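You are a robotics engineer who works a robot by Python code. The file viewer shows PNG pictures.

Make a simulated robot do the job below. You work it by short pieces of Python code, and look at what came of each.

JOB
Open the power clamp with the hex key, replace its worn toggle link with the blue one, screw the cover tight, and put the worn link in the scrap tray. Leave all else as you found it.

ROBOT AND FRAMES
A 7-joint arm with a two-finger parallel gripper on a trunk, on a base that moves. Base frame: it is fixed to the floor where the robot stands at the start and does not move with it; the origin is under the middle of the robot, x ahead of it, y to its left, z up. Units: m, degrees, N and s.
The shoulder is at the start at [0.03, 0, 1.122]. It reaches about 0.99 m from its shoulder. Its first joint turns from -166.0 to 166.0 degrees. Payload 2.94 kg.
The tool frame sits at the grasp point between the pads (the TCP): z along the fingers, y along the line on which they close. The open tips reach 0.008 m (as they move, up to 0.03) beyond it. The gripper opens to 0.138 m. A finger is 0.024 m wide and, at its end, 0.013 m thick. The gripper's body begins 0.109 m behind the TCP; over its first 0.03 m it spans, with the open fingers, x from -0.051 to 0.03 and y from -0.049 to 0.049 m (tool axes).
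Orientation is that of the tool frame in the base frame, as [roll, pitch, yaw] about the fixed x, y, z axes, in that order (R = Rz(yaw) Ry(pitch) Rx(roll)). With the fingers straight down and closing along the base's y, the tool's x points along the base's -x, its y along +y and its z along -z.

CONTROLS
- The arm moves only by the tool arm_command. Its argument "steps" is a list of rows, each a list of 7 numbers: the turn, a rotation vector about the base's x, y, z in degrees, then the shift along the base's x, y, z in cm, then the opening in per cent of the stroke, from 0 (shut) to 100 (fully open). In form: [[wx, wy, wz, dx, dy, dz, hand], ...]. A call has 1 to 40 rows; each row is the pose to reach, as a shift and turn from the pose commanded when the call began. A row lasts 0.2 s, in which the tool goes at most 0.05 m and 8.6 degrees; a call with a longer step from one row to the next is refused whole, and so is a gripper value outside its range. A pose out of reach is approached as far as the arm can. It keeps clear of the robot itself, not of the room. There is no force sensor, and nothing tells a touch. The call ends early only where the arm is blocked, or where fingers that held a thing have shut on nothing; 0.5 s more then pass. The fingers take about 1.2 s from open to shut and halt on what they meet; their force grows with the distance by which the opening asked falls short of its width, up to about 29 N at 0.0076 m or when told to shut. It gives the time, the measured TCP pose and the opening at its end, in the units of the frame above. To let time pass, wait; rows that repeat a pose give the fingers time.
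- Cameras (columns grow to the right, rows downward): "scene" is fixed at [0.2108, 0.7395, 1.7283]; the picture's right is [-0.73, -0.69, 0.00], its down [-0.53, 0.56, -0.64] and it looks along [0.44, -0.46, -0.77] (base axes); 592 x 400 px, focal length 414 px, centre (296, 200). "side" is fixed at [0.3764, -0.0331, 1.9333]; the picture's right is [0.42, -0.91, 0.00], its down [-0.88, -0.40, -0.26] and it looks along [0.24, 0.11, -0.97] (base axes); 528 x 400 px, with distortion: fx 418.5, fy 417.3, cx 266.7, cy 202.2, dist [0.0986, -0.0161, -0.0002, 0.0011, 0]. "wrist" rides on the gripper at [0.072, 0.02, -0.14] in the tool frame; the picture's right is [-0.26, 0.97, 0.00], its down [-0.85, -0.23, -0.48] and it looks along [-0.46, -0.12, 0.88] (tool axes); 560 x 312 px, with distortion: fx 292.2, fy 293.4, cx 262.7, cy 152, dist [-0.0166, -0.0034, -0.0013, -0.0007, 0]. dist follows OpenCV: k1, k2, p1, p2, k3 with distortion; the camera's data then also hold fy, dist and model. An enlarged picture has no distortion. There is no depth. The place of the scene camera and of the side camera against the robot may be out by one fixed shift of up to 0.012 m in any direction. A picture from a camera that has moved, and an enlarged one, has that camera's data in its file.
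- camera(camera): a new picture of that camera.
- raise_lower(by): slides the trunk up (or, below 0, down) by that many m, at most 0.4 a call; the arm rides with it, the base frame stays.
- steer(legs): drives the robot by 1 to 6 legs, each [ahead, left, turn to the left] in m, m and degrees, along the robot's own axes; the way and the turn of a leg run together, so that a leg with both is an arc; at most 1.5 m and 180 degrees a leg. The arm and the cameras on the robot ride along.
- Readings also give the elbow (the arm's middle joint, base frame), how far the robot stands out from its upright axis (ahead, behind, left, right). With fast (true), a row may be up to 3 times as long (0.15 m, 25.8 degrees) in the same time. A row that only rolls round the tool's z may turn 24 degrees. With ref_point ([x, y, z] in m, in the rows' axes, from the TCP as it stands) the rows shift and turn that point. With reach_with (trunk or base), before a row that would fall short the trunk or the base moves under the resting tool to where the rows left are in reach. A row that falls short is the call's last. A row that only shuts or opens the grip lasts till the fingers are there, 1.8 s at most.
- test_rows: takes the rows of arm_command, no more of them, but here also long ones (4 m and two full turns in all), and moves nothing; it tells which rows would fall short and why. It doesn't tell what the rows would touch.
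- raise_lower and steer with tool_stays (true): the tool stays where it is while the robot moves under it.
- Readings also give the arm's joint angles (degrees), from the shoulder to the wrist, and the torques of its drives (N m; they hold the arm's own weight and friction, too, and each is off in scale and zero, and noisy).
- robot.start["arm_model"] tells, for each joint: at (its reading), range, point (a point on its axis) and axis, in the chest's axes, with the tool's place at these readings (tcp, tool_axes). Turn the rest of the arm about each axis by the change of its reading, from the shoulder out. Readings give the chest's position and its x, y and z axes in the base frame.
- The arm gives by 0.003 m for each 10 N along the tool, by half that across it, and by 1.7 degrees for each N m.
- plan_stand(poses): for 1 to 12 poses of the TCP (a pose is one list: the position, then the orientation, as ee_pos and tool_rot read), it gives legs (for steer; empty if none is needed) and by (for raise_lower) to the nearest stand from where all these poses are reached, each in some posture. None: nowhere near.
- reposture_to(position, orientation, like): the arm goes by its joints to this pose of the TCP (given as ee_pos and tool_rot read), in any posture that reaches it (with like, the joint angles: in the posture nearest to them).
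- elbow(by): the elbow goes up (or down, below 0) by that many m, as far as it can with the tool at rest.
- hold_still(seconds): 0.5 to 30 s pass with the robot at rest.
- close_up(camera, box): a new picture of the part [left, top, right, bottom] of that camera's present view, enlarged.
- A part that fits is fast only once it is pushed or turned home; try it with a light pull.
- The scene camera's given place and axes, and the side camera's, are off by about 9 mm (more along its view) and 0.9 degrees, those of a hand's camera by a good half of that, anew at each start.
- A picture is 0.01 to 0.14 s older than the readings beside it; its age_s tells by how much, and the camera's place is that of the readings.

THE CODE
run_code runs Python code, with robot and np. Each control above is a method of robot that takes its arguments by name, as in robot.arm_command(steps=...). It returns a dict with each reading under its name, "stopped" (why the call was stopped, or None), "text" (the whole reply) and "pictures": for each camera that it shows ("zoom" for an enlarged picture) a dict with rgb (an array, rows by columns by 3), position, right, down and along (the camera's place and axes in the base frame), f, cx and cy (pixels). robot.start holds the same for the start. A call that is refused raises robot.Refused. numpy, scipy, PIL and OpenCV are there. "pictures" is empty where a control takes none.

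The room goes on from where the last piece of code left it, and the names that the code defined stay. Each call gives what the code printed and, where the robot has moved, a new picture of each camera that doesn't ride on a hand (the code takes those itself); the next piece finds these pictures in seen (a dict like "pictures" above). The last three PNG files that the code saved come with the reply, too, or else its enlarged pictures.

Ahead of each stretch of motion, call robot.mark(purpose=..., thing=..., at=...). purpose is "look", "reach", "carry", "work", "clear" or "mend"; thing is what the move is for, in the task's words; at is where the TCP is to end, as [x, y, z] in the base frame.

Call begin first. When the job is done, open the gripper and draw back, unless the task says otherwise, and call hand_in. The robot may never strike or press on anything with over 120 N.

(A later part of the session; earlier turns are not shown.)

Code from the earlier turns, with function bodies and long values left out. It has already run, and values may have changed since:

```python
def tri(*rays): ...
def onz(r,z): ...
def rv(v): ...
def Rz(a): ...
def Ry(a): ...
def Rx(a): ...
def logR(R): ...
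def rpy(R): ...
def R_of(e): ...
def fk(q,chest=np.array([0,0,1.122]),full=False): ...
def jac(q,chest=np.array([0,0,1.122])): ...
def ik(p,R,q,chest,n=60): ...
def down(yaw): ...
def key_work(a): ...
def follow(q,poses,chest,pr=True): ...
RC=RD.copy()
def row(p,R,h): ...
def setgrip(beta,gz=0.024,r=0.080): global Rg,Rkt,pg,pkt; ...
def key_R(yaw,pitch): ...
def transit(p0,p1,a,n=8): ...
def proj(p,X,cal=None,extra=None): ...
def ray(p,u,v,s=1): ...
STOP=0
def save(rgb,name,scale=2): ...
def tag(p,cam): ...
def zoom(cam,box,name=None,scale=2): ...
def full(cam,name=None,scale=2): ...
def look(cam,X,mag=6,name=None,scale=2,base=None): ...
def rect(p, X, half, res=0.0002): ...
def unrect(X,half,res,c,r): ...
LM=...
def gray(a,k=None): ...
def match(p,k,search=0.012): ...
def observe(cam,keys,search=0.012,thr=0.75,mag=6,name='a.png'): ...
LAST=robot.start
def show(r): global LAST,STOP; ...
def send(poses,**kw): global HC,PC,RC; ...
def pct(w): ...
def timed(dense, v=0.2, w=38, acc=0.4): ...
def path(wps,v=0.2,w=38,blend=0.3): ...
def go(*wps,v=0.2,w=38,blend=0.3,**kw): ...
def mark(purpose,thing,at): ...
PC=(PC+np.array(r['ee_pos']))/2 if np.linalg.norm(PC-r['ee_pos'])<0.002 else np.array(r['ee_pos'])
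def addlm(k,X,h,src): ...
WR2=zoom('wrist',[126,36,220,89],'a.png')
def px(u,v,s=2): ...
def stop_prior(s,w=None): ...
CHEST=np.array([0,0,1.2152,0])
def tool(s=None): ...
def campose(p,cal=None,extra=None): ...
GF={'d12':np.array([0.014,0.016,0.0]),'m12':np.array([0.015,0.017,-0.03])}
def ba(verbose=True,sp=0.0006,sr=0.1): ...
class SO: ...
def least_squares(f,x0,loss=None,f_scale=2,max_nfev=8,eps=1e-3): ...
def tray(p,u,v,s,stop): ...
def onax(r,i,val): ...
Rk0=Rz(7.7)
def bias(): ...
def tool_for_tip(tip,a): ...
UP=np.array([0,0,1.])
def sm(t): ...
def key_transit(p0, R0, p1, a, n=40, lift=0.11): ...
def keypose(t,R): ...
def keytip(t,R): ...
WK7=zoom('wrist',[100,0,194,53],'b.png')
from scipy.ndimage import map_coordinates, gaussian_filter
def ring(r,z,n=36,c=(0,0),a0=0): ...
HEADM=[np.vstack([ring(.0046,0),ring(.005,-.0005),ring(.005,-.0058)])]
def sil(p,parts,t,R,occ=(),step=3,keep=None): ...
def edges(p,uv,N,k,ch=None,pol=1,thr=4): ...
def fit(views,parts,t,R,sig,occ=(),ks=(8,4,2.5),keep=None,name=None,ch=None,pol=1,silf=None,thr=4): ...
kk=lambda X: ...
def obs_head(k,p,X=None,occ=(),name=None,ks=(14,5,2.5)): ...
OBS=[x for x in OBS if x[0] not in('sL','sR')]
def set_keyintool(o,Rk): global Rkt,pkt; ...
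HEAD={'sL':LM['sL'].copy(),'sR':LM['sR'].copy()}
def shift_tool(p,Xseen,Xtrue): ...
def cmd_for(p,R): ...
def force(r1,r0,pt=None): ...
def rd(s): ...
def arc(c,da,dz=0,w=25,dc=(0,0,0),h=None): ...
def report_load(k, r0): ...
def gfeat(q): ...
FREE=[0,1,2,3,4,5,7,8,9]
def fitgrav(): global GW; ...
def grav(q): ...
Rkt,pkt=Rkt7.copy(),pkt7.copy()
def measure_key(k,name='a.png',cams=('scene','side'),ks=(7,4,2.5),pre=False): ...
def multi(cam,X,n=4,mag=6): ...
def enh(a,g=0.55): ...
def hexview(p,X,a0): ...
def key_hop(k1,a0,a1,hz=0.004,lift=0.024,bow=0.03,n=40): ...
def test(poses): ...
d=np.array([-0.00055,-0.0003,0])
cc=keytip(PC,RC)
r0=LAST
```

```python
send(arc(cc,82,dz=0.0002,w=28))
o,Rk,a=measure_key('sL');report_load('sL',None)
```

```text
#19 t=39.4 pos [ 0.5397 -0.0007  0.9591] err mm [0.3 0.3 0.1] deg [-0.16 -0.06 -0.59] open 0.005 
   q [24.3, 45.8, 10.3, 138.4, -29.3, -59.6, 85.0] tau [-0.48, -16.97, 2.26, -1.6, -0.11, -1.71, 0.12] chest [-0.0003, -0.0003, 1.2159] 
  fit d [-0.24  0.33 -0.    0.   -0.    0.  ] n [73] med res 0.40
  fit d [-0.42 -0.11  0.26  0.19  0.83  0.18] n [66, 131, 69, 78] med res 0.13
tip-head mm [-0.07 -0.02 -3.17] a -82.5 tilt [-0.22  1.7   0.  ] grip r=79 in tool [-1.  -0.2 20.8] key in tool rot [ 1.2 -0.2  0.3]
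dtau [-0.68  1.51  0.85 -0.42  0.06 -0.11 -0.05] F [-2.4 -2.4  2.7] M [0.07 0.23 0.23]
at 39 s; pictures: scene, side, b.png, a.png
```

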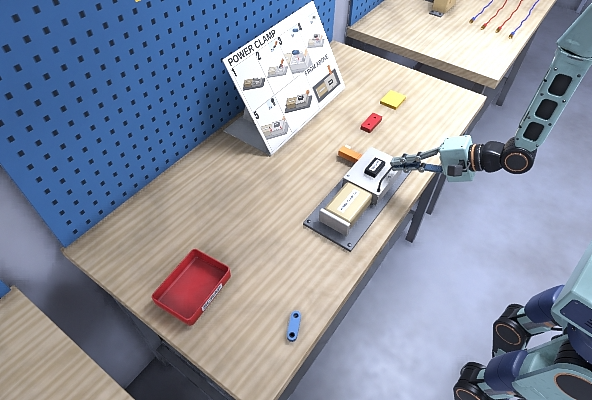

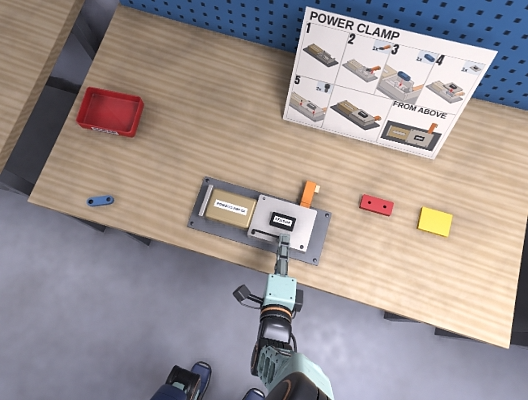

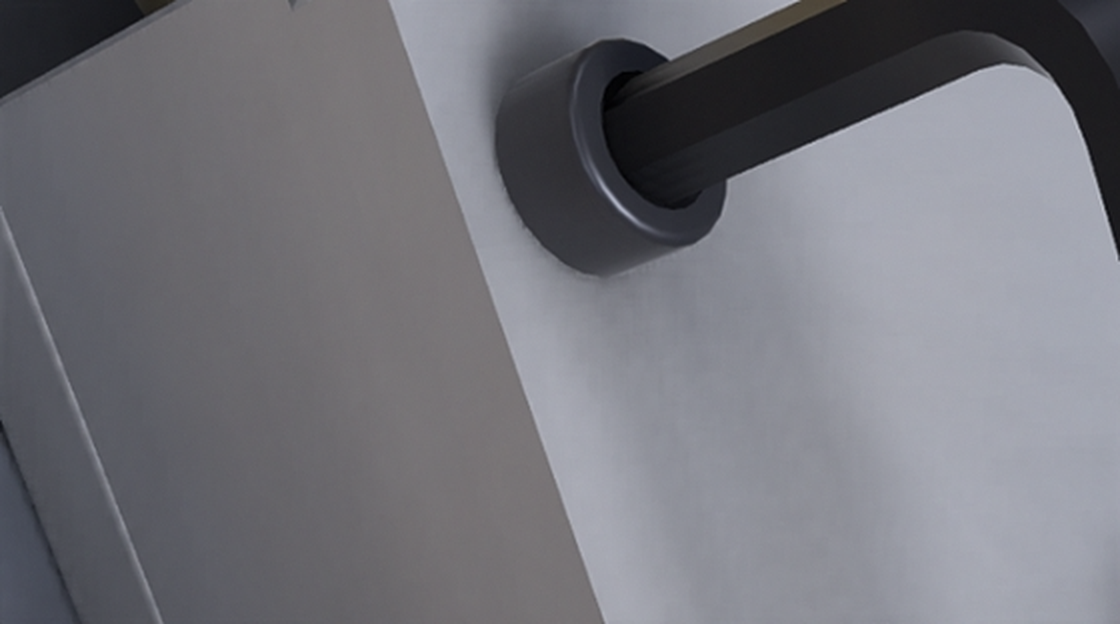

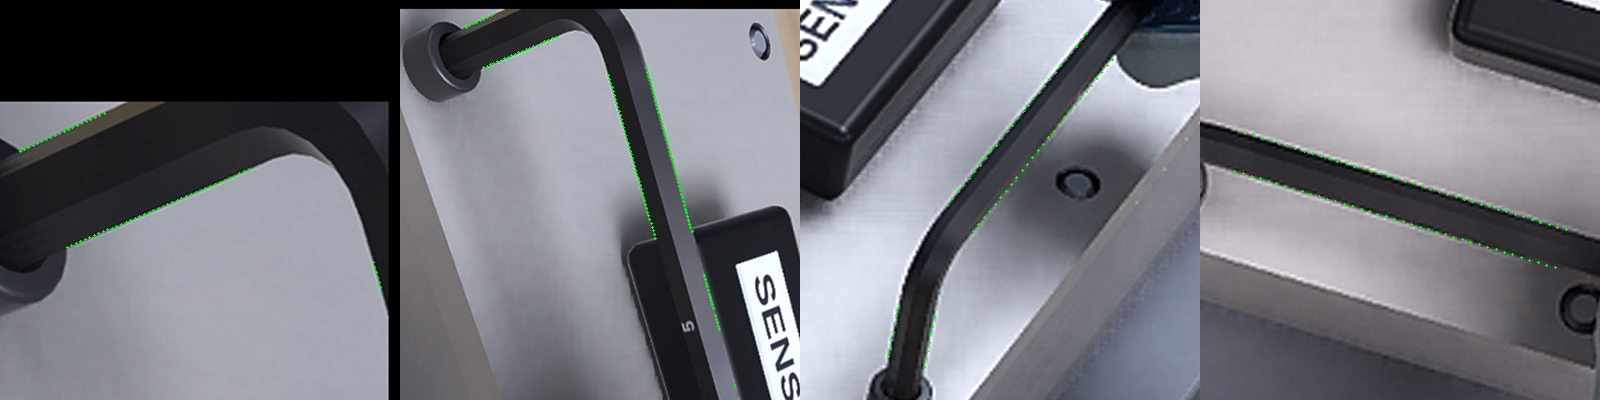

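```python
OK0=LM['key5']+Rk0@np.array([-0.0004,-0.045,-0.0026])
def tool_for_rest(dz=0): return OK0+UP*dz+Rk0@pkt,Rk0@Rkt
def key_return(a,dz=0.003):
    p0,R0=tool_for_rest(dz)
    D=key_transit(p0,R0,PC+UP*0.007,a)[::-1];e=logR(RC@D[0][1].T)
    D=[(p,rv(e*max(0,1-i/15))@R,h) for i,(p,R,h) in enumerate(D)]
    return [(PC+UP*0.002,RC.copy(),0),(PC+UP*0.006,RC.copy(),0)]+timed(D,v=0.14,w=40,acc=0.6)
P=key_return(a)
print(np.array([np.r_[keytip(p,R),p+R@[0,-0.015,0.028]] for p,R,h in P[::3]]))
if test(P):
    mark('carry','hex key to its rest',tool_for_rest()[0])
    send(P);FREE.append(STOP)
    o,Rk=keypose(*tool());print((o-OK0)*1000,logR(Rk@Rk0.T),(o+Rk@[0,.079,0]-OK0-Rk0@[0,.079,0])*1000)
    zoom('scene',[350,68,448,134],'b.png');zoom('wrist',[130,0,340,120],'a.png')
    save(np.hstack([hexview(multi(c,HEAD['sL']),HEAD['sL']-UP*0.0003,33) for c in ('side','scene')]),'c.png',1)
```

```text
[[ 0.5446  0.0817  0.9176  0.5551  0.0053  0.9342]
 [ 0.5433  0.0789  0.9345  0.5564  0.0029  0.9511]
 [ 0.5184  0.0558  0.9479  0.5583 -0.0103  0.9637]
 [ 0.507   0.0047  0.9573  0.5695 -0.041   0.9722]
 [ 0.5149 -0.0659  0.9621  0.5904 -0.0841  0.9758]
 [ 0.5426 -0.1452  0.9633  0.6197 -0.1331  0.9748]
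 [ 0.5885 -0.2227  0.9601  0.6555 -0.1821  0.9691]
 [ 0.6468 -0.2879  0.9522  0.6937 -0.2248  0.9586]
 [ 0.7096 -0.3322  0.9391  0.7291 -0.2559  0.943 ]
 [ 0.767  -0.3487  0.9199  0.7557 -0.2707  0.9215]
 [ 0.793  -0.3457  0.8837  0.7662 -0.2716  0.8845]]
every row is in reach
#20 t=46.1 pos [ 0.7398 -0.2732  0.8965] err mm [ 0.3 -2.1 -0.7] deg [-0.26 -0.13 -0.13] open 0.005 
   q [14.5, 66.4, -16.3, 65.7, -133.1, -25.6, 28.1] tau [-0.12, -28.76, -3.92, -7.74, 0.33, 0.56, 0.18] chest [-0.0001, -0.0002, 1.2166] 
[-0.0484 -1.218   1.9636] [-0.1984 -0.0617 -0.1771] [ 0.1938 -1.1862  1.6812]
at 46 s; pictures: scene, side, b.png, a.png, c.png
```

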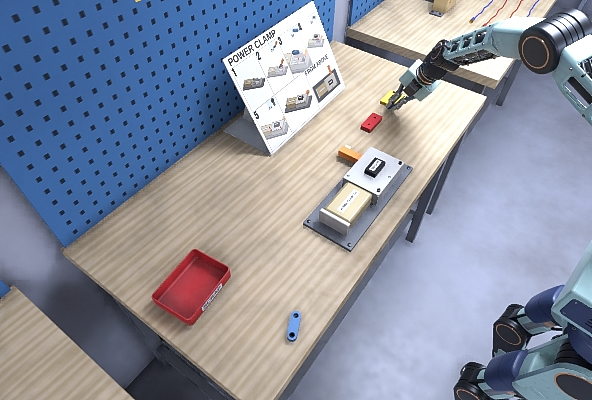

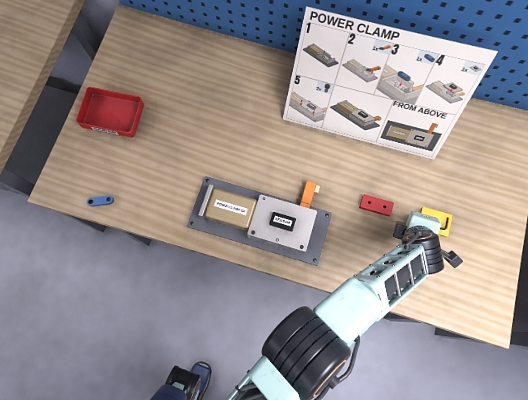

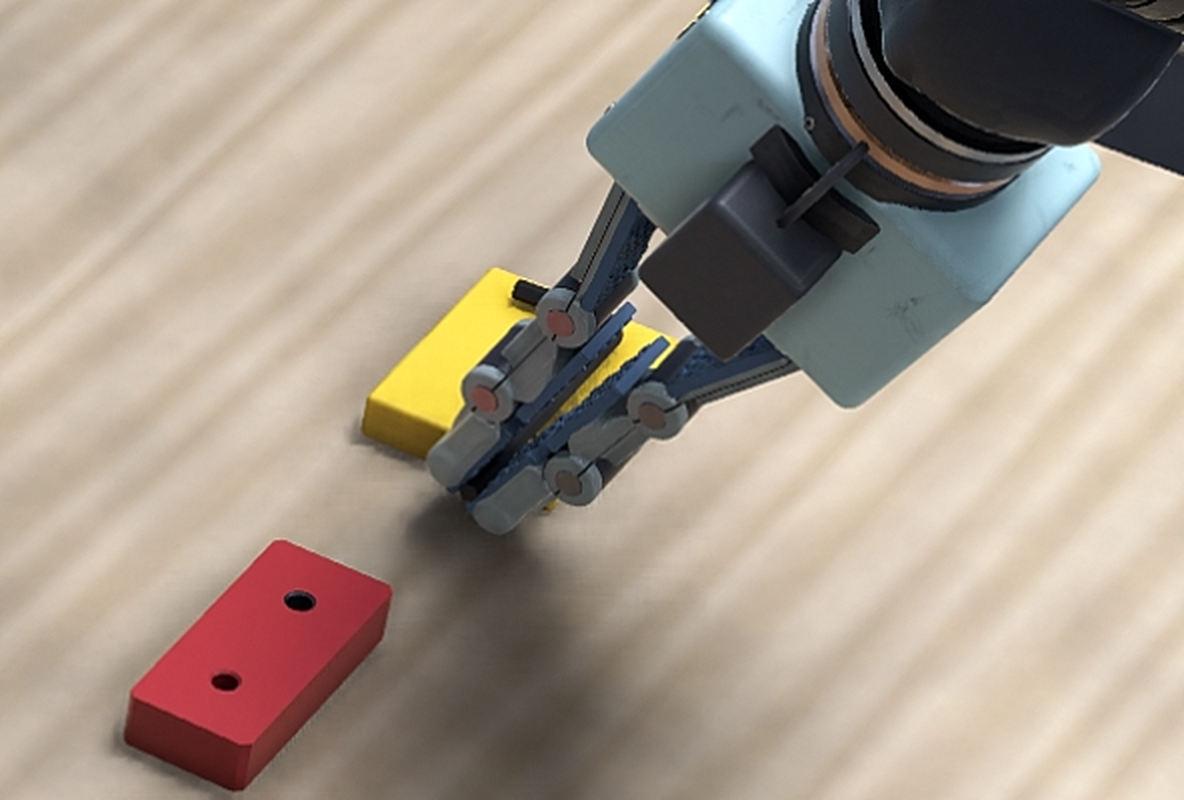

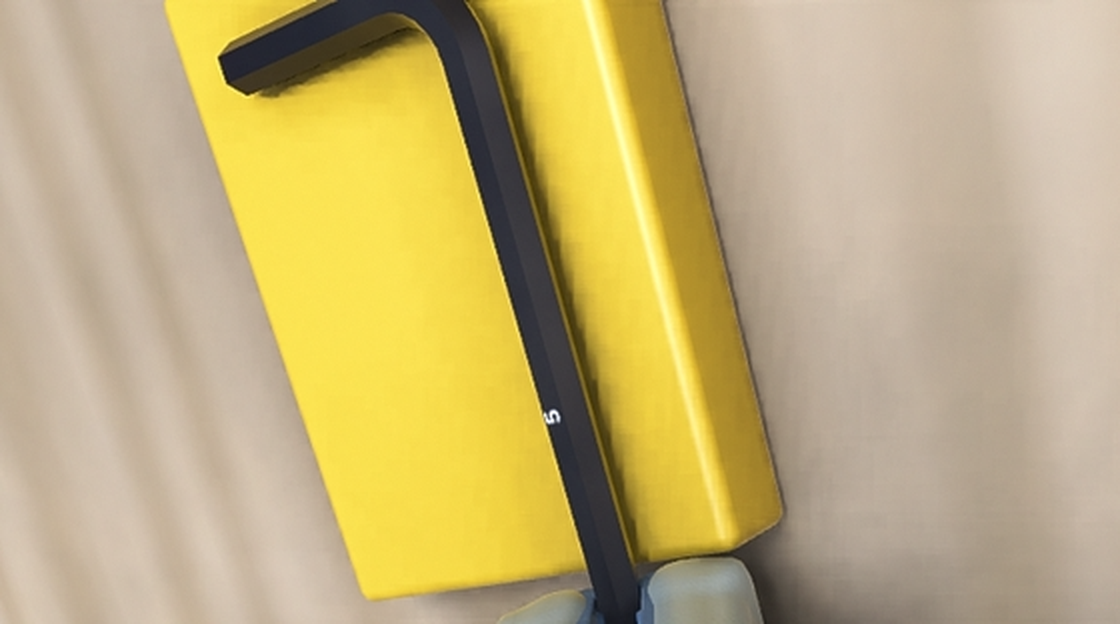

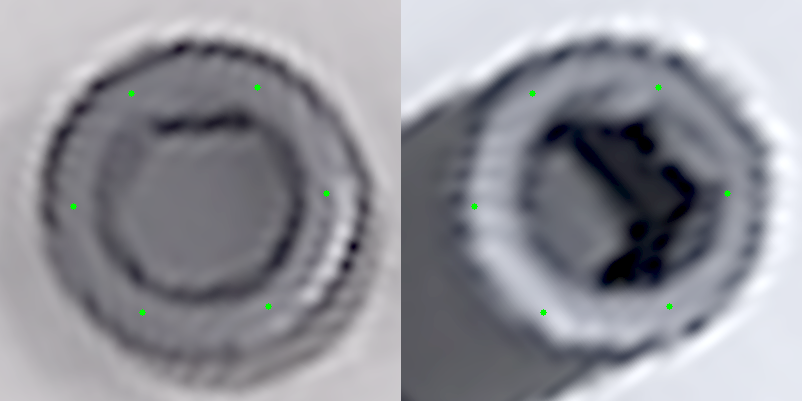

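```python
p1=PC+[-0.0002,0.0018,-0.0014]
send([((PC+p1)/2,RC,0),(p1,RC,0)])
mark('clear','hex key',p1-RC[:,2]*0.02+UP*0.06)
P=[(PC.copy(),RC,pct(0.011))];HC=pct(0.011)
P+=path([(PC-RC[:,2]*0.02,),(PC-RC[:,2]*0.02+[-0.03,0.01,0.06],None,pct(0.02))],v=0.12)
send(P);FREE.append(STOP)
zoom('scene',[350,68,448,134],'b.png');
```

```text
#21 t=46.9 pos [ 0.739  -0.2709  0.8957] err mm [-0.3 -1.6 -0.1] deg [-0.16 -0.12 -0.23] open 0.005 
   q [14.3, 66.2, -16.3, 66.1, -132.9, -25.1, 28.0] tau [-0.36, -27.19, -3.98, -7.8, 0.22, 0.45, 0.17] chest [-0.0003, -0.0001, 1.2166] 
#22 t=49.4 pos [ 0.6997 -0.2585  0.9732] err mm [ 0.1 -0.9 -0. ] deg [-0.06 -0.11  0.17] open 0.0201 
   q [12.6, 52.2, -17.3, 80.7, -132.2, -25.7, 24.4] tau [0.01, -25.26, -4.23, -7.99, 0.29, 0.39, 0.17] chest [-0.0002, -0.0001, 1.2166]
at 49 s; pictures: scene, side, b.png
```

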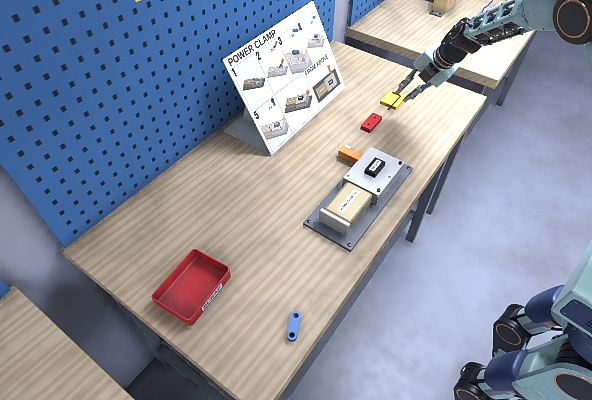

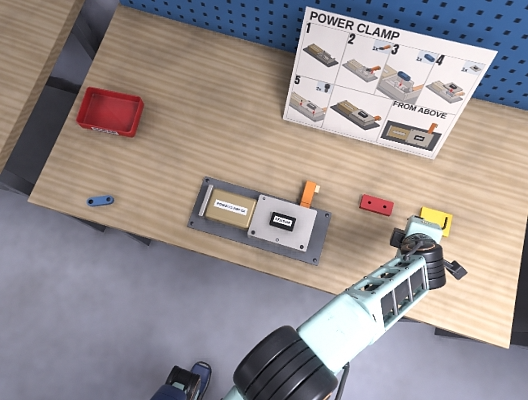

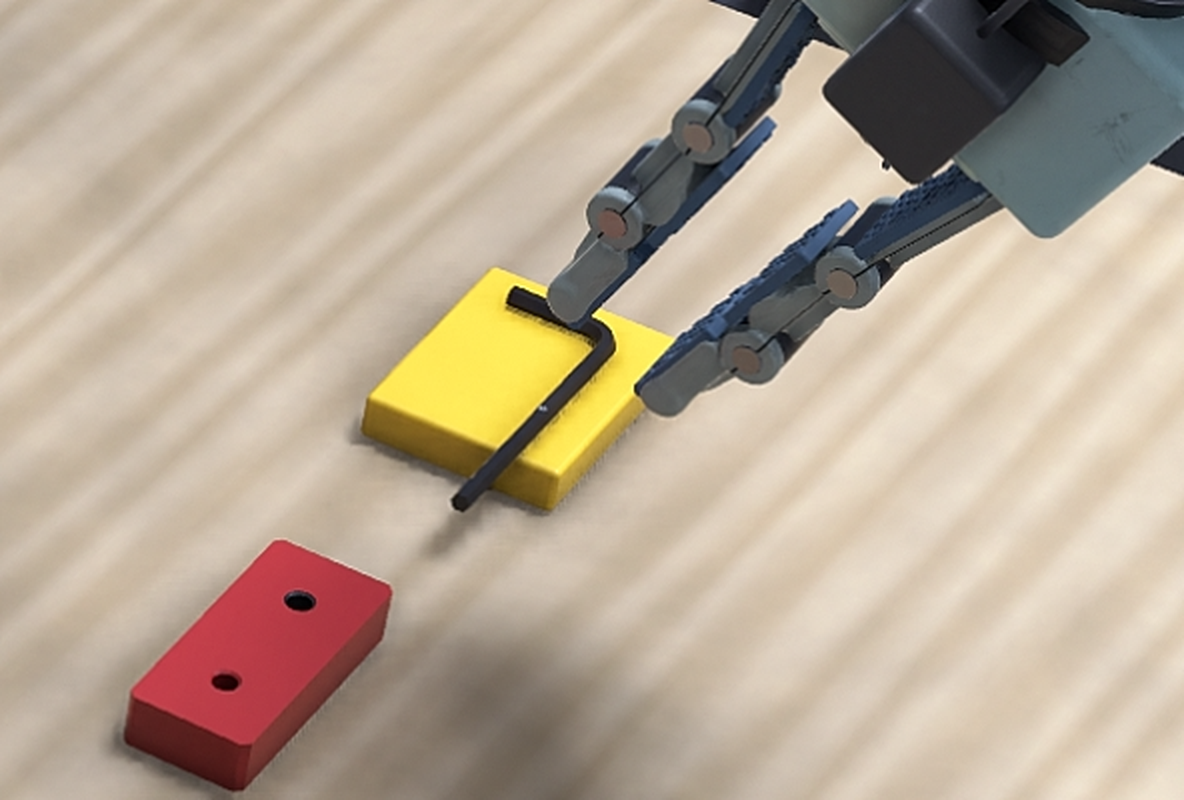

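```python
TIPZ=0.0283
mark('reach','right screw',HEAD['sR']+UP*(TIPZ-0.005))
r=robot.steer(legs=[[0.10,0,0]],tool_stays=True);show(r);print(r['robot x, y, heading'])
PC=np.array(r['ee_pos']);RC=R_of(r['tool_rot'])
ch=np.array(r['chest position'])
p1=HEAD['sR']+UP*0.085;R1=down(-160)
q,e=ik(p1,R1,[5,25,0,110,0,45,155],ch);print(q,e)
q0=np.array(r['joint angles'])
print(np.array([(lambda p,R:p+R[:,2]*0.03)(*fk(q0+(q-q0)*f,ch)) for f in np.linspace(0,1,9)]))
```

```text
#23 t=52.2 pos [ 0.6998 -0.2589  0.9731] err mm [ 0.2 -1.3 -0.1] deg [-0.06 -0.11  0.17] open 0.0201 
   q [25.8, 40.3, -3.2, 103.0, -126.4, -13.7, 6.2] tau [0.55, -22.52, -0.7, -6.41, 0.34, 0.37, 0.1] chest [0.1005, -0.0004, 1.2169] 
[0.102, 0.0005, -0.3]
[  5.3024  25.694   -0.0437 115.4103   0.029   38.9013 154.6337] 6.187489158702693e-06
[[ 0.7143 -0.2598  0.9471]
 [ 0.7369 -0.2584  0.9705]
 [ 0.7424 -0.2584  0.9871]
 [ 0.7321 -0.2545  0.9951]
 [ 0.7089 -0.2413  0.9945]
 [ 0.6762 -0.2147  0.9877]
 [ 0.6382 -0.1722  0.9785]
 [ 0.5989 -0.1135  0.9721]
 [ 0.562  -0.0407  0.9736]]
at 52 s; pictures: scene, side
```

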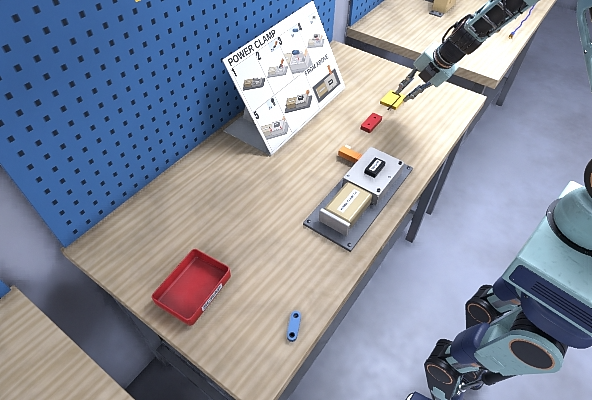

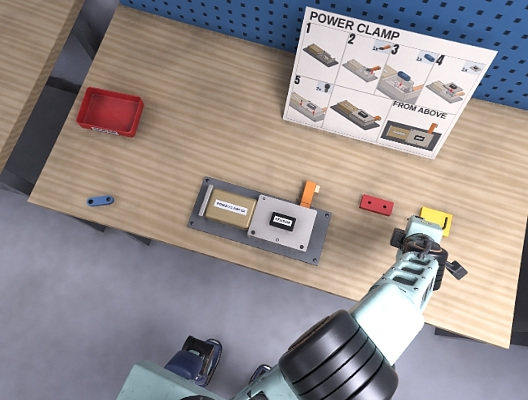

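```python
r=robot.reposture_to(position=[float(x) for x in p1],orientation=[float(x) for x in rpy(R1)],like=[float(x) for x in q])
PC=p1.copy();RC=R1.copy();show(r);print(r['robot x, y, heading'])
def set_chest(stops):
    global CHEST
    rs=[rd(s) for s in stops];h=np.mean([logR(R_of(r['tool_rot'])@fk(r['joint angles'])[1].T)[2] for r in rs]+[r['robot x, y, heading'][2] for r in rs])
    c=np.mean([np.array(r['ee_pos'])-Rz(h)@fk(r['joint angles'],np.zeros(3))[0] for r in rs],0);CHEST=np.r_[c,h];print('chest',CHEST)
set_chest([23,24])
print(bias())
full('wrist','a.png');
w=look('wrist',HEAD['sR'],6,'b.png')
look('scene',HEAD['sR']+UP*0.04,5,'c.png');
```

```text
#24 t=55.6 pos [ 0.5615 -0.0412  1.0033] err mm [-0.5 -0.5 -0.3] deg [-0.03 -0.22 -0.3 ] open 0.0201 
   q [3.6, 25.7, -2.0, 115.7, 1.3, 38.4, 153.8] tau [0.68, -16.73, -0.55, -6.37, 0.16, -0.04, 0.12] chest [0.1007, -0.0005, 1.2173] 
[0.1021, 0.0005, -0.3]
chest [ 0.1009  0.0001  1.2173 -0.1753]
(array([-0.0001,  0.0003, -0.0003]), array([-0.1095, -0.2221, -0.3333]))
at 56 s; pictures: scene, side, a.png, b.png, c.png
```

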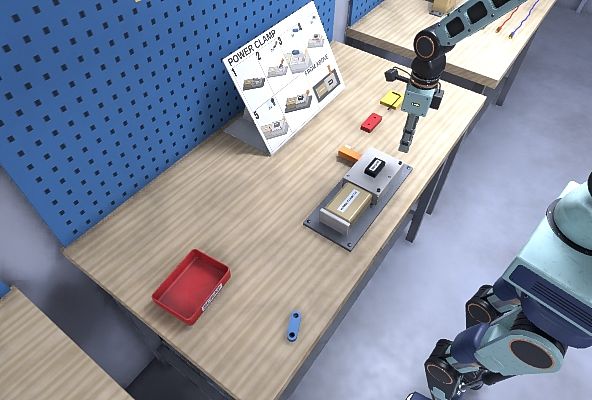

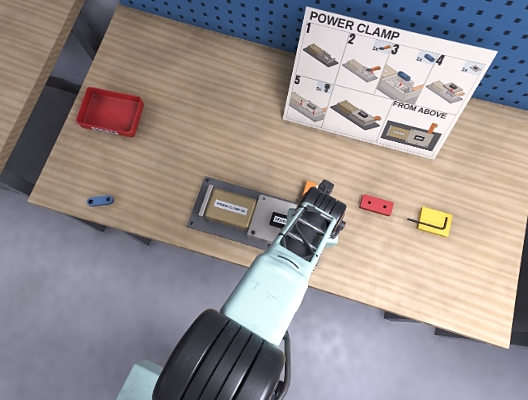

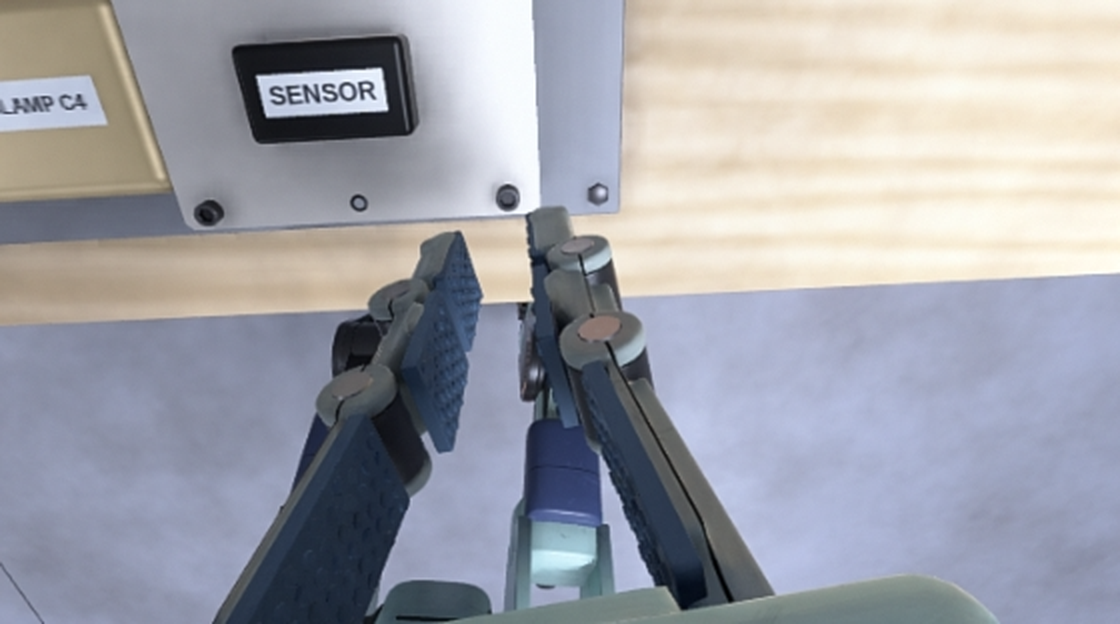

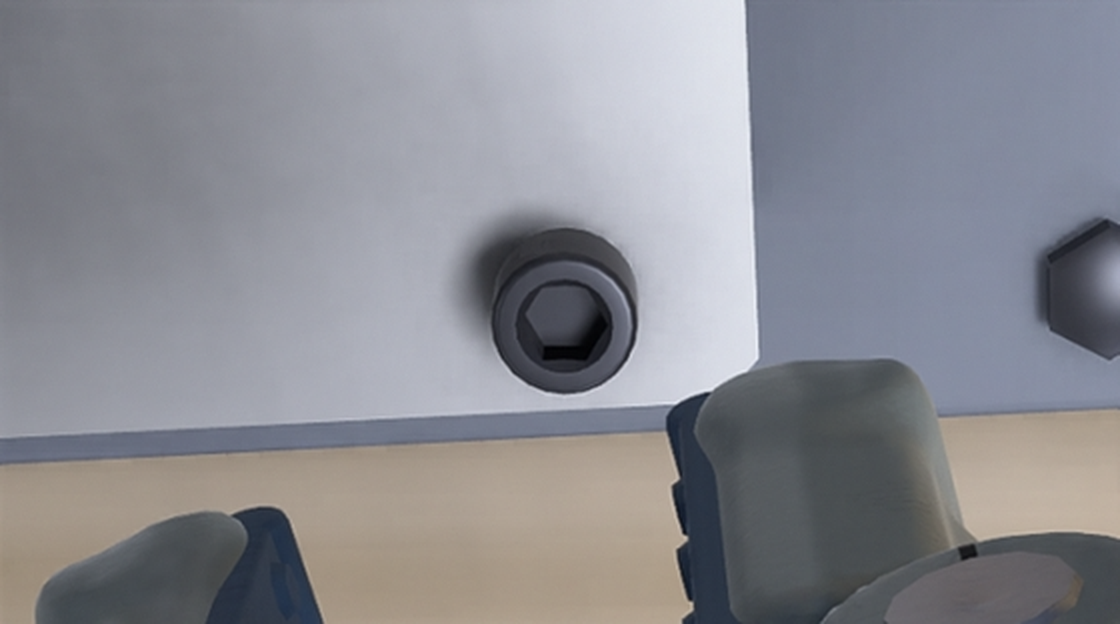

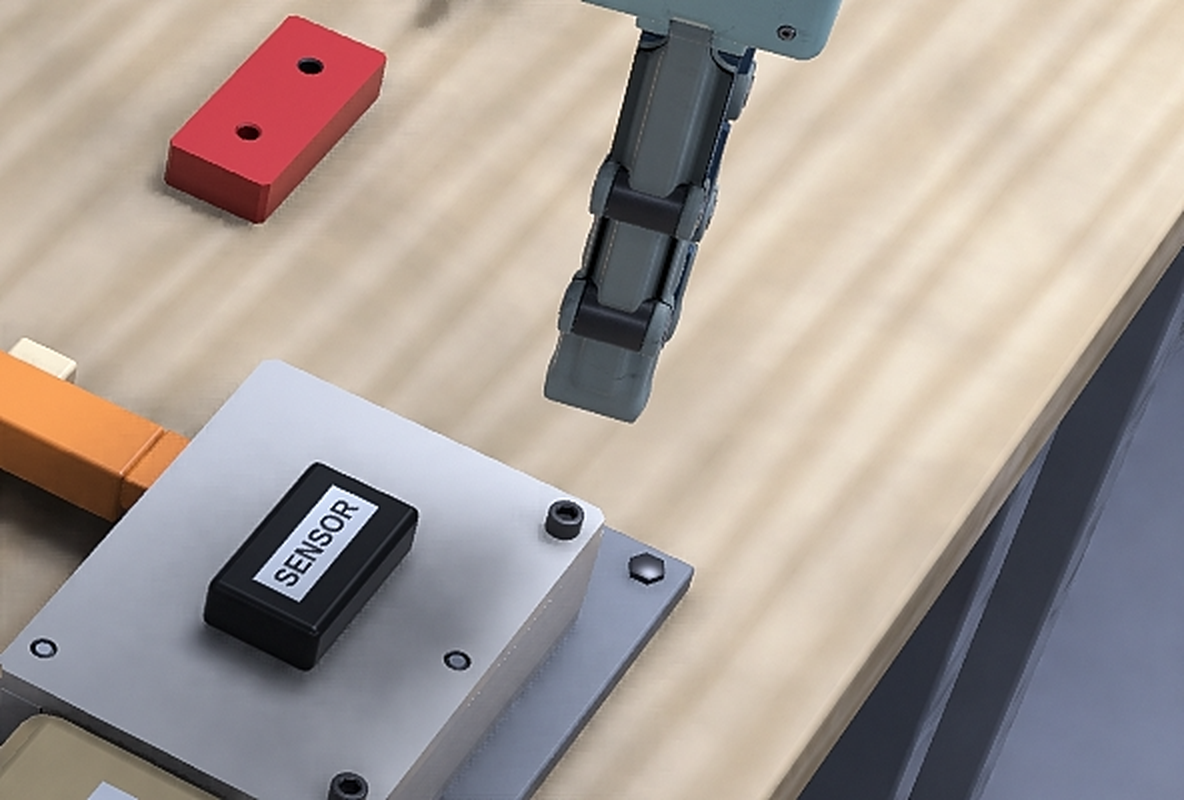

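```python
observe('wrist',['dowB','sens'],0.004,name=None)
W24R=w;W24L=look('wrist',HEAD['sL'],6);W24S=look('wrist',LM['sens'],3.5)
ba()
def headfit(views,X,sig=(.05,.05,3),ks=(8,4,2.5),name=None,occ=()):
    tt,_=fit(views,HEADM,X,np.eye(3),list(sig)+[.01]*3,ks=ks,name=name,occ=occ);return tt
for k,w in (('sR',W24R),('sL',W24L)):
    tt=headfit([w,look('scene',LM[k])],LM[k],(1,1,1));print(k,(tt-LM[k])*1000);HEAD[k]=LM[k]+UP*0.00024
ZC=LM['dowB'][2];TIPZ=0.0303+GF['d12'][2]+0.0079;print(ZC,TIPZ)
p1=np.r_[HEAD['sR'][:2],ZC+TIPZ+0.0008]
Y0=-168
mark('reach','right screw',p1)
go((p1,down(Y0),pct(0.016)),v=0.07)
t,R=tool();print(bias())
w=look('wrist',HEAD['sR'],6,'b.png');print((headfit([w],HEAD['sR'],(2,2,.01),name='a.png')-HEAD['sR'])*1000)
look('scene',HEAD['sR']+UP*0.02,6,'c.png');
```

```text
wrist dowB score 0.93 shift mm [-0.2 -0.1  0. ]
wrist sens score 0.98 shift mm [-0.2  0.1  0. ]
cost 33.54920988996748 83
side [-1.79 -3.45  2.49  0.04  0.06  0.17] +- [2.67 2.8  1.55 0.15 0.14 0.07]
scene [-10.45   2.13   1.21  -0.05   0.27  -0.22] +- [1.58 1.33 1.91 0.06 0.08 0.08]
wrist [ 5.6   0.47 -2.21 -0.05  0.27 -0.03] +- [0.18 0.44 0.7  0.07 0.06 0.08]
stop 0 [ 0.01 -0.16  0.05  0.02  0.01 -0.  ]
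stop 2 [ 0.11  0.2  -0.2   0.04  0.03  0.04]
stop 3 [ 0.33  0.23  0.81  0.01 -0.09  0.02]
stop 4 [-0.49 -0.15  0.11 -0.02  0.04  0.02]
stop 5 [-0.   -0.28 -0.57 -0.03  0.02  0.04]
stop 7 [-0.1   0.05  0.11 -0.   -0.01 -0.04]
stop 24 [ 0.04  0.06 -0.15  0.01 -0.   -0.03]
dowA [0.6371 0.0951 0.9129] +- [0.45 0.36 0.78]
dowB [0.5542 0.0213 0.9128] +- [0.37 0.31 0.78]
sens [0.5995 0.0271 0.9302] +- [0.39 0.32 0.77]
holeR [ 0.7555 -0.1944  0.8755] +- [0.56 0.36 0.81]
linkD [0.4551 0.5036 0.8732] +- [0.82 0.97 1.5 ]
cyl [0.5816 0.16   0.9123] +- [0.45 0.4  0.81]
key5 [ 0.7547 -0.3055  0.8787] +- [0.63 0.36 0.83]
holeL [ 0.7504 -0.1546  0.8754] +- [0.54 0.34 0.81]
sR [ 0.5619 -0.0407  0.9186] +- [0.38 0.29 0.77]
sL [0.5455 0.0823 0.9187] +- [0.42 0.36 0.78]
d12 [ 0.0132  0.0199 -0.0096] +- [0.21 0.08 0.82]
m12 [ 0.0134  0.0209 -0.0496] +- [0.24 0.08 0.81]
d10 [ 0.0134  0.0189 -0.0101] +- [0.66 0.07 1.58]
m10 [ 0.0107  0.0198 -0.0478] +- [1.67 0.12 2.21]
large residuals [(('m10', (-1, -1), 4, 'scene'), array([ 1.7, -3.5]))]
  fit d [-0.06  0.17  0.3   0.    0.   -0.  ] n [69, 42] med res 0.22
sR [-0.0594  0.1741  0.2952]
  fit d [-0.02 -0.09  0.21  0.    0.   -0.  ] n [70, 42] med res 0.14
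sL [-0.0225 -0.0907  0.2119]
0.9127973483943079 0.02864147205598881
#25 t=57.4 pos [ 0.5617 -0.041   0.942 ] err mm [-0.2 -0.3 -0.2] deg [0.08 0.12 0.1 ] open 0.017 
   q [0.7, 33.6, -5.7, 116.0, 6.3, 30.8, 157.1] tau [0.6, -19.39, -1.15, -4.59, 0.02, -0.1, 0.15] chest [0.1009, -0.0006, 1.2166] 
(array([ 0.0007, -0.0009,  0.0001]), array([ 0.0483,  0.1181, -0.0396]))
  fit d [-0.06 -0.36 -0.    0.    0.    0.  ] n [56] med res 0.36
[-0.0614 -0.3558 -0.0001]
at 57 s; pictures: scene, side, b.png, a.png, c.png
```

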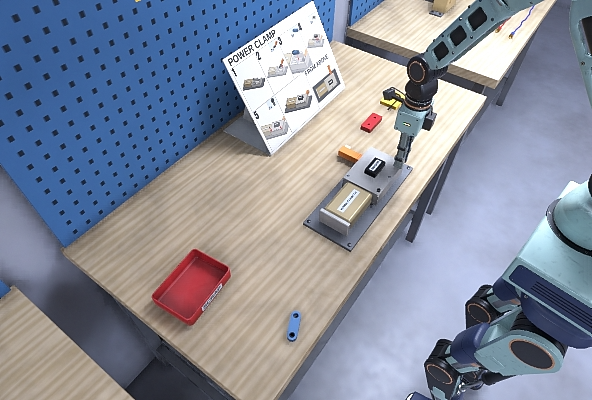

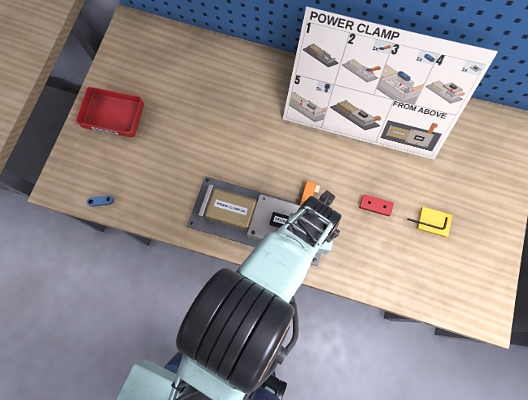

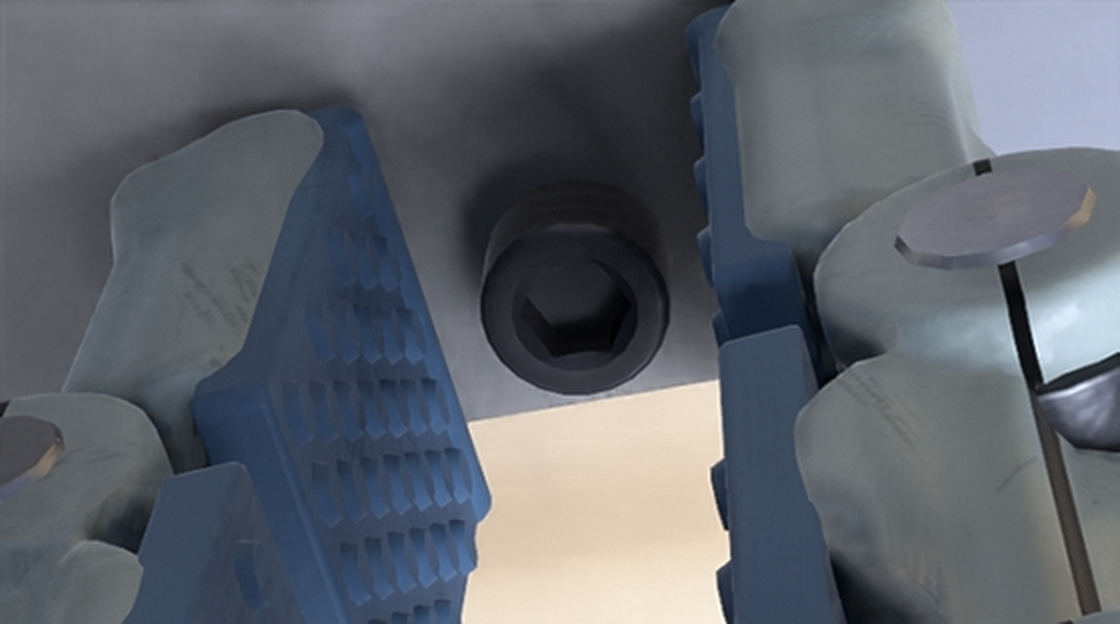

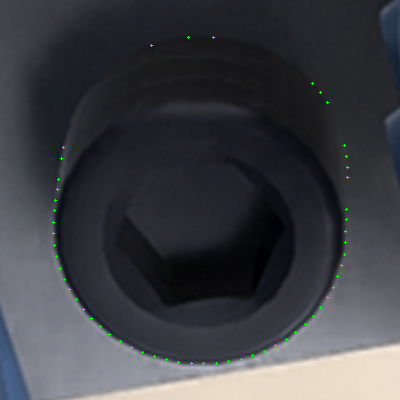

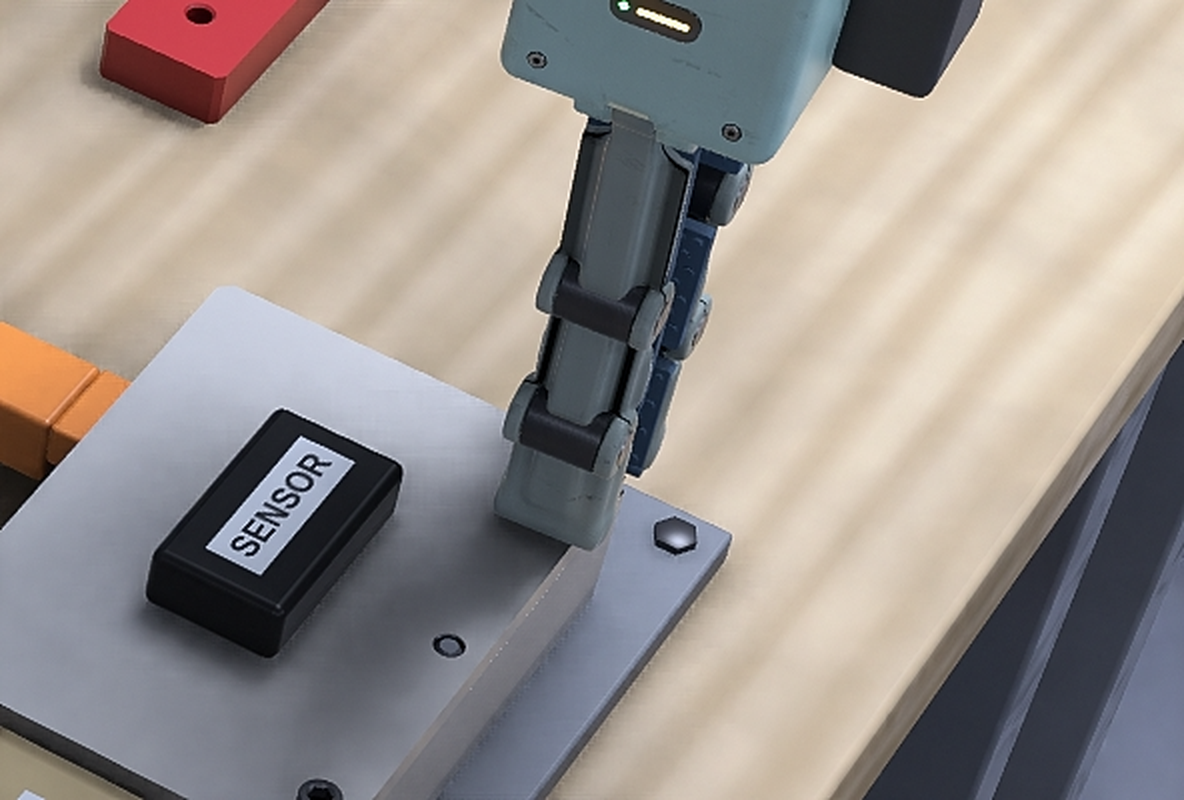

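```python
def yaw_rows(p0,p1,y0,y1,h,rate=22.5):
    n=int(np.ceil(abs(y1-y0)/rate))+1;s=np.r_[0.5,np.ones(n-2),0.5] if n>2 else np.ones(n);s=np.cumsum(s)/s.sum()
    return [(p0+(p1-p0)*f,down(y0+(y1-y0)*f),h) for f in s]
def hexangle(p,X,guess=None):
    # orientation (mod 60) of the socket's vertices, from edge directions in the rectified top view
    im=gaussian_filter(np.sqrt(gray(rect(p,X,.0032,0.00003))),2.5);n=im.shape[0]//2
    gr,gc=np.gradient(im);gx,gy=-gr,-gc;yy,xx=np.mgrid[-n:n+1,-n:n+1];m=np.hypot(xx,yy)*0.00003<0.0027
    z=np.sum(((gx**2+gy**2)*np.exp(6j*np.arctan2(gy,gx)))[m]);return (np.degrees(np.angle(z))/6+30)%60,abs(z)/np.sum((gx**2+gy**2)[m])
print('hex',hexangle(WR2,LM['sR']),hexangle(W24R,HEAD['sR']),hexangle(W24L,HEAD['sL']),hexangle(w,HEAD['sR']))
TURN={'sR':85.,'sL':85.}
p0=PC+[-0.0003,0.0003,0]
mark('work','spin out right screw',p0+UP*0.008)
Y1=150
P=[(p0,RC,HC),(p0,RC,0)]+yaw_rows(p0,p0+UP*0.001*(Y1-Y0)/360,Y0,Y1,0)
try:
    send(P)
except robot.Refused as e:
    print(e);send([(p0,RC,HC),(p0,RC,0)]+yaw_rows(p0,p0,Y0,Y1,0))
TURN['sR']+=Y1-Y0;HEAD['sR']=LM['sR']+UP*0.001*TURN['sR']/360
print(bias())
w=look('wrist',HEAD['sR'],6,'b.png');X=headfit([w],HEAD['sR'],(2,2,.01),name='a.png');print((X-HEAD['sR'])*1000,hexangle(w,X),(7.7+TURN['sR'])%60)
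look('scene',HEAD['sR']+UP*0.02,6,'c.png');
```

```text
hex (np.float32(7.118635), np.float32(0.581353)) (np.float32(34.82072), np.float32(0.7219902)) (np.float32(33.682026), np.float32(0.5249979)) (np.float32(36.255917), np.float32(0.5206967))
#26 t=61.5 pos [ 0.5614 -0.0409  0.9432] err mm [-0.2 -0.5  0.1] deg [0.15 0.26 0.3 ] open 0.0086 
   q [53.2, 54.8, 62.3, 116.0, -63.8, 53.7, -105.3] tau [0.11, -17.54, 8.94, -3.84, -0.16, -0.35, 0.17] chest [0.1008, -0.0005, 1.2167] 
(array([ 0.0007, -0.0005,  0.0001]), array([0.0768, 0.2736, 0.1757]))
  fit d [ 0.29 -0.27 -0.   -0.    0.    0.  ] n [30] med res 0.52
[ 0.2942 -0.2659 -0.    ] (np.float32(26.409828), np.float32(0.65219223)) 50.69999999999999
at 62 s; pictures: scene, side, b.png, a.png, c.png
```

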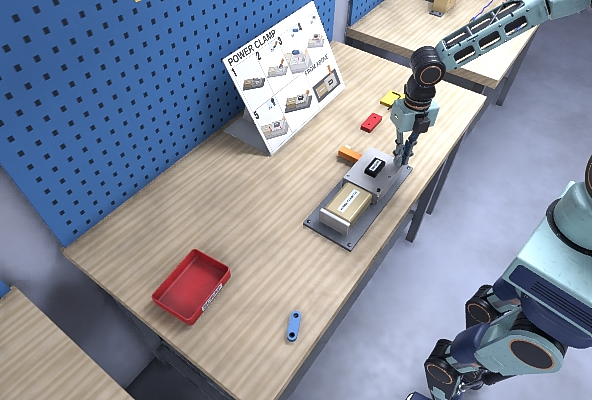

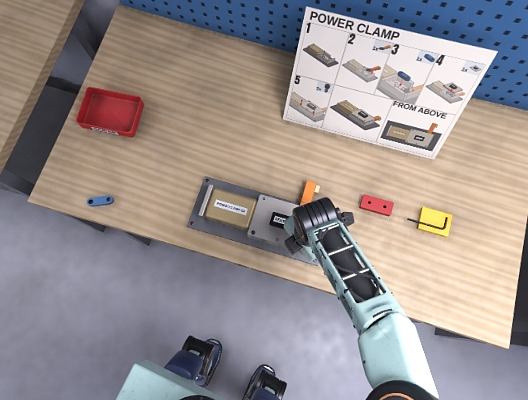

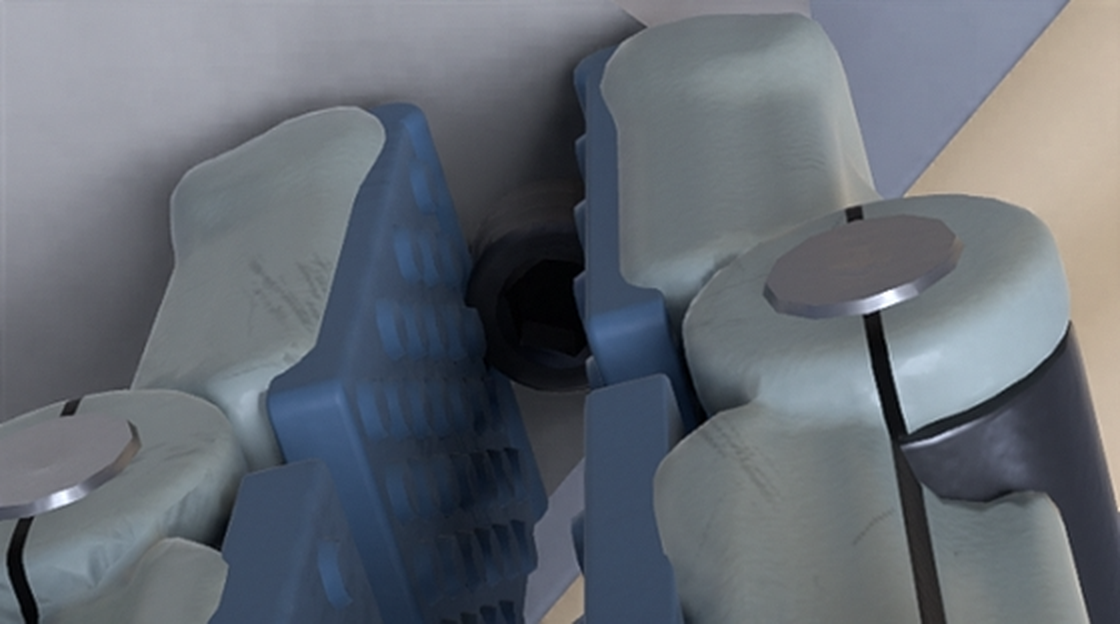

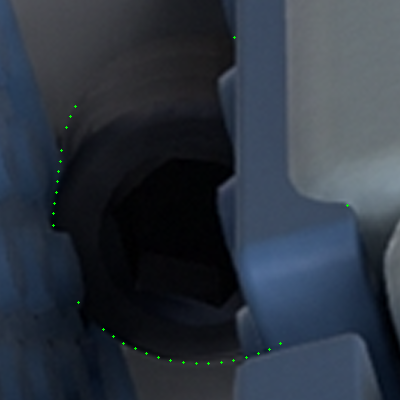

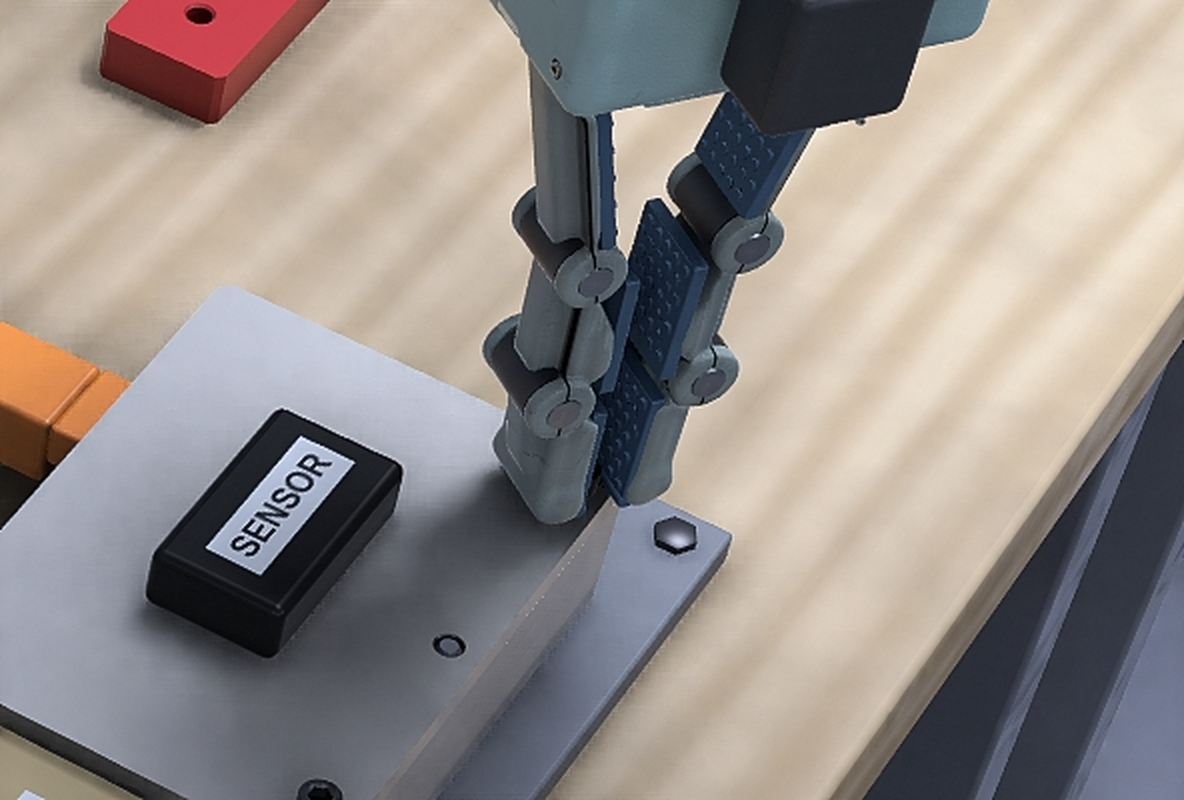

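```python
top=onz(ray(WK7,749,510,2),ZC);print('cover bottom',tri((top,UP),ray(WK7,673,540,2))[0]-top)
OPENH=pct(0.0165)
YA,YB=-170,160
send([(PC.copy(),RC,OPENH)]+yaw_rows(PC,PC,Y1,YA,OPENH))
def screw_state(k,name='a.png'):
    t,R=tool();w=look('wrist',HEAD[k],6,'b.png');X=headfit([w],HEAD[k],(2,2,.01),name=name,ks=(14,7,3))
    print('  head seen - expected mm',((X-HEAD[k])*1000).round(2),'head in tool',(R.T@(X-t)*1000).round(2),'hex',np.round(hexangle(w,X),1),'expected',round((7.7+TURN[k])%60,1),'turns %.2f'%(TURN[k]/360));return w,X
w,X=screw_state('sR')
observe('wrist',['dowB'],0.004,name=None);OBS.pop();
```

```text
cover bottom [-0.     -0.     -0.0068]
#27 t=65.6 pos [ 0.5614 -0.0405  0.9427] err mm [-0.2 -0.1 -0.4] deg [ 0.3   0.05 -0.5 ] open 0.0169 
   q [-0.5, 33.5, -7.1, 116.2, 8.0, 30.7, 158.1] tau [0.76, -17.72, -1.61, -5.28, -0.05, -0.18, 0.12] chest [0.1008, -0.0003, 1.2172] 
  fit d [ 0.05 -0.19 -0.   -0.    0.    0.  ] n [56] med res 0.34
  head seen - expected mm [ 0.05 -0.19 -0.  ] head in tool [-0.36  0.65 23.32] hex [30.3  0.6] expected 50.7 turns 1.12
wrist dowB score 0.92 shift mm [0.3 0.  0. ]
at 66 s; pictures: scene, side, b.png, a.png
```

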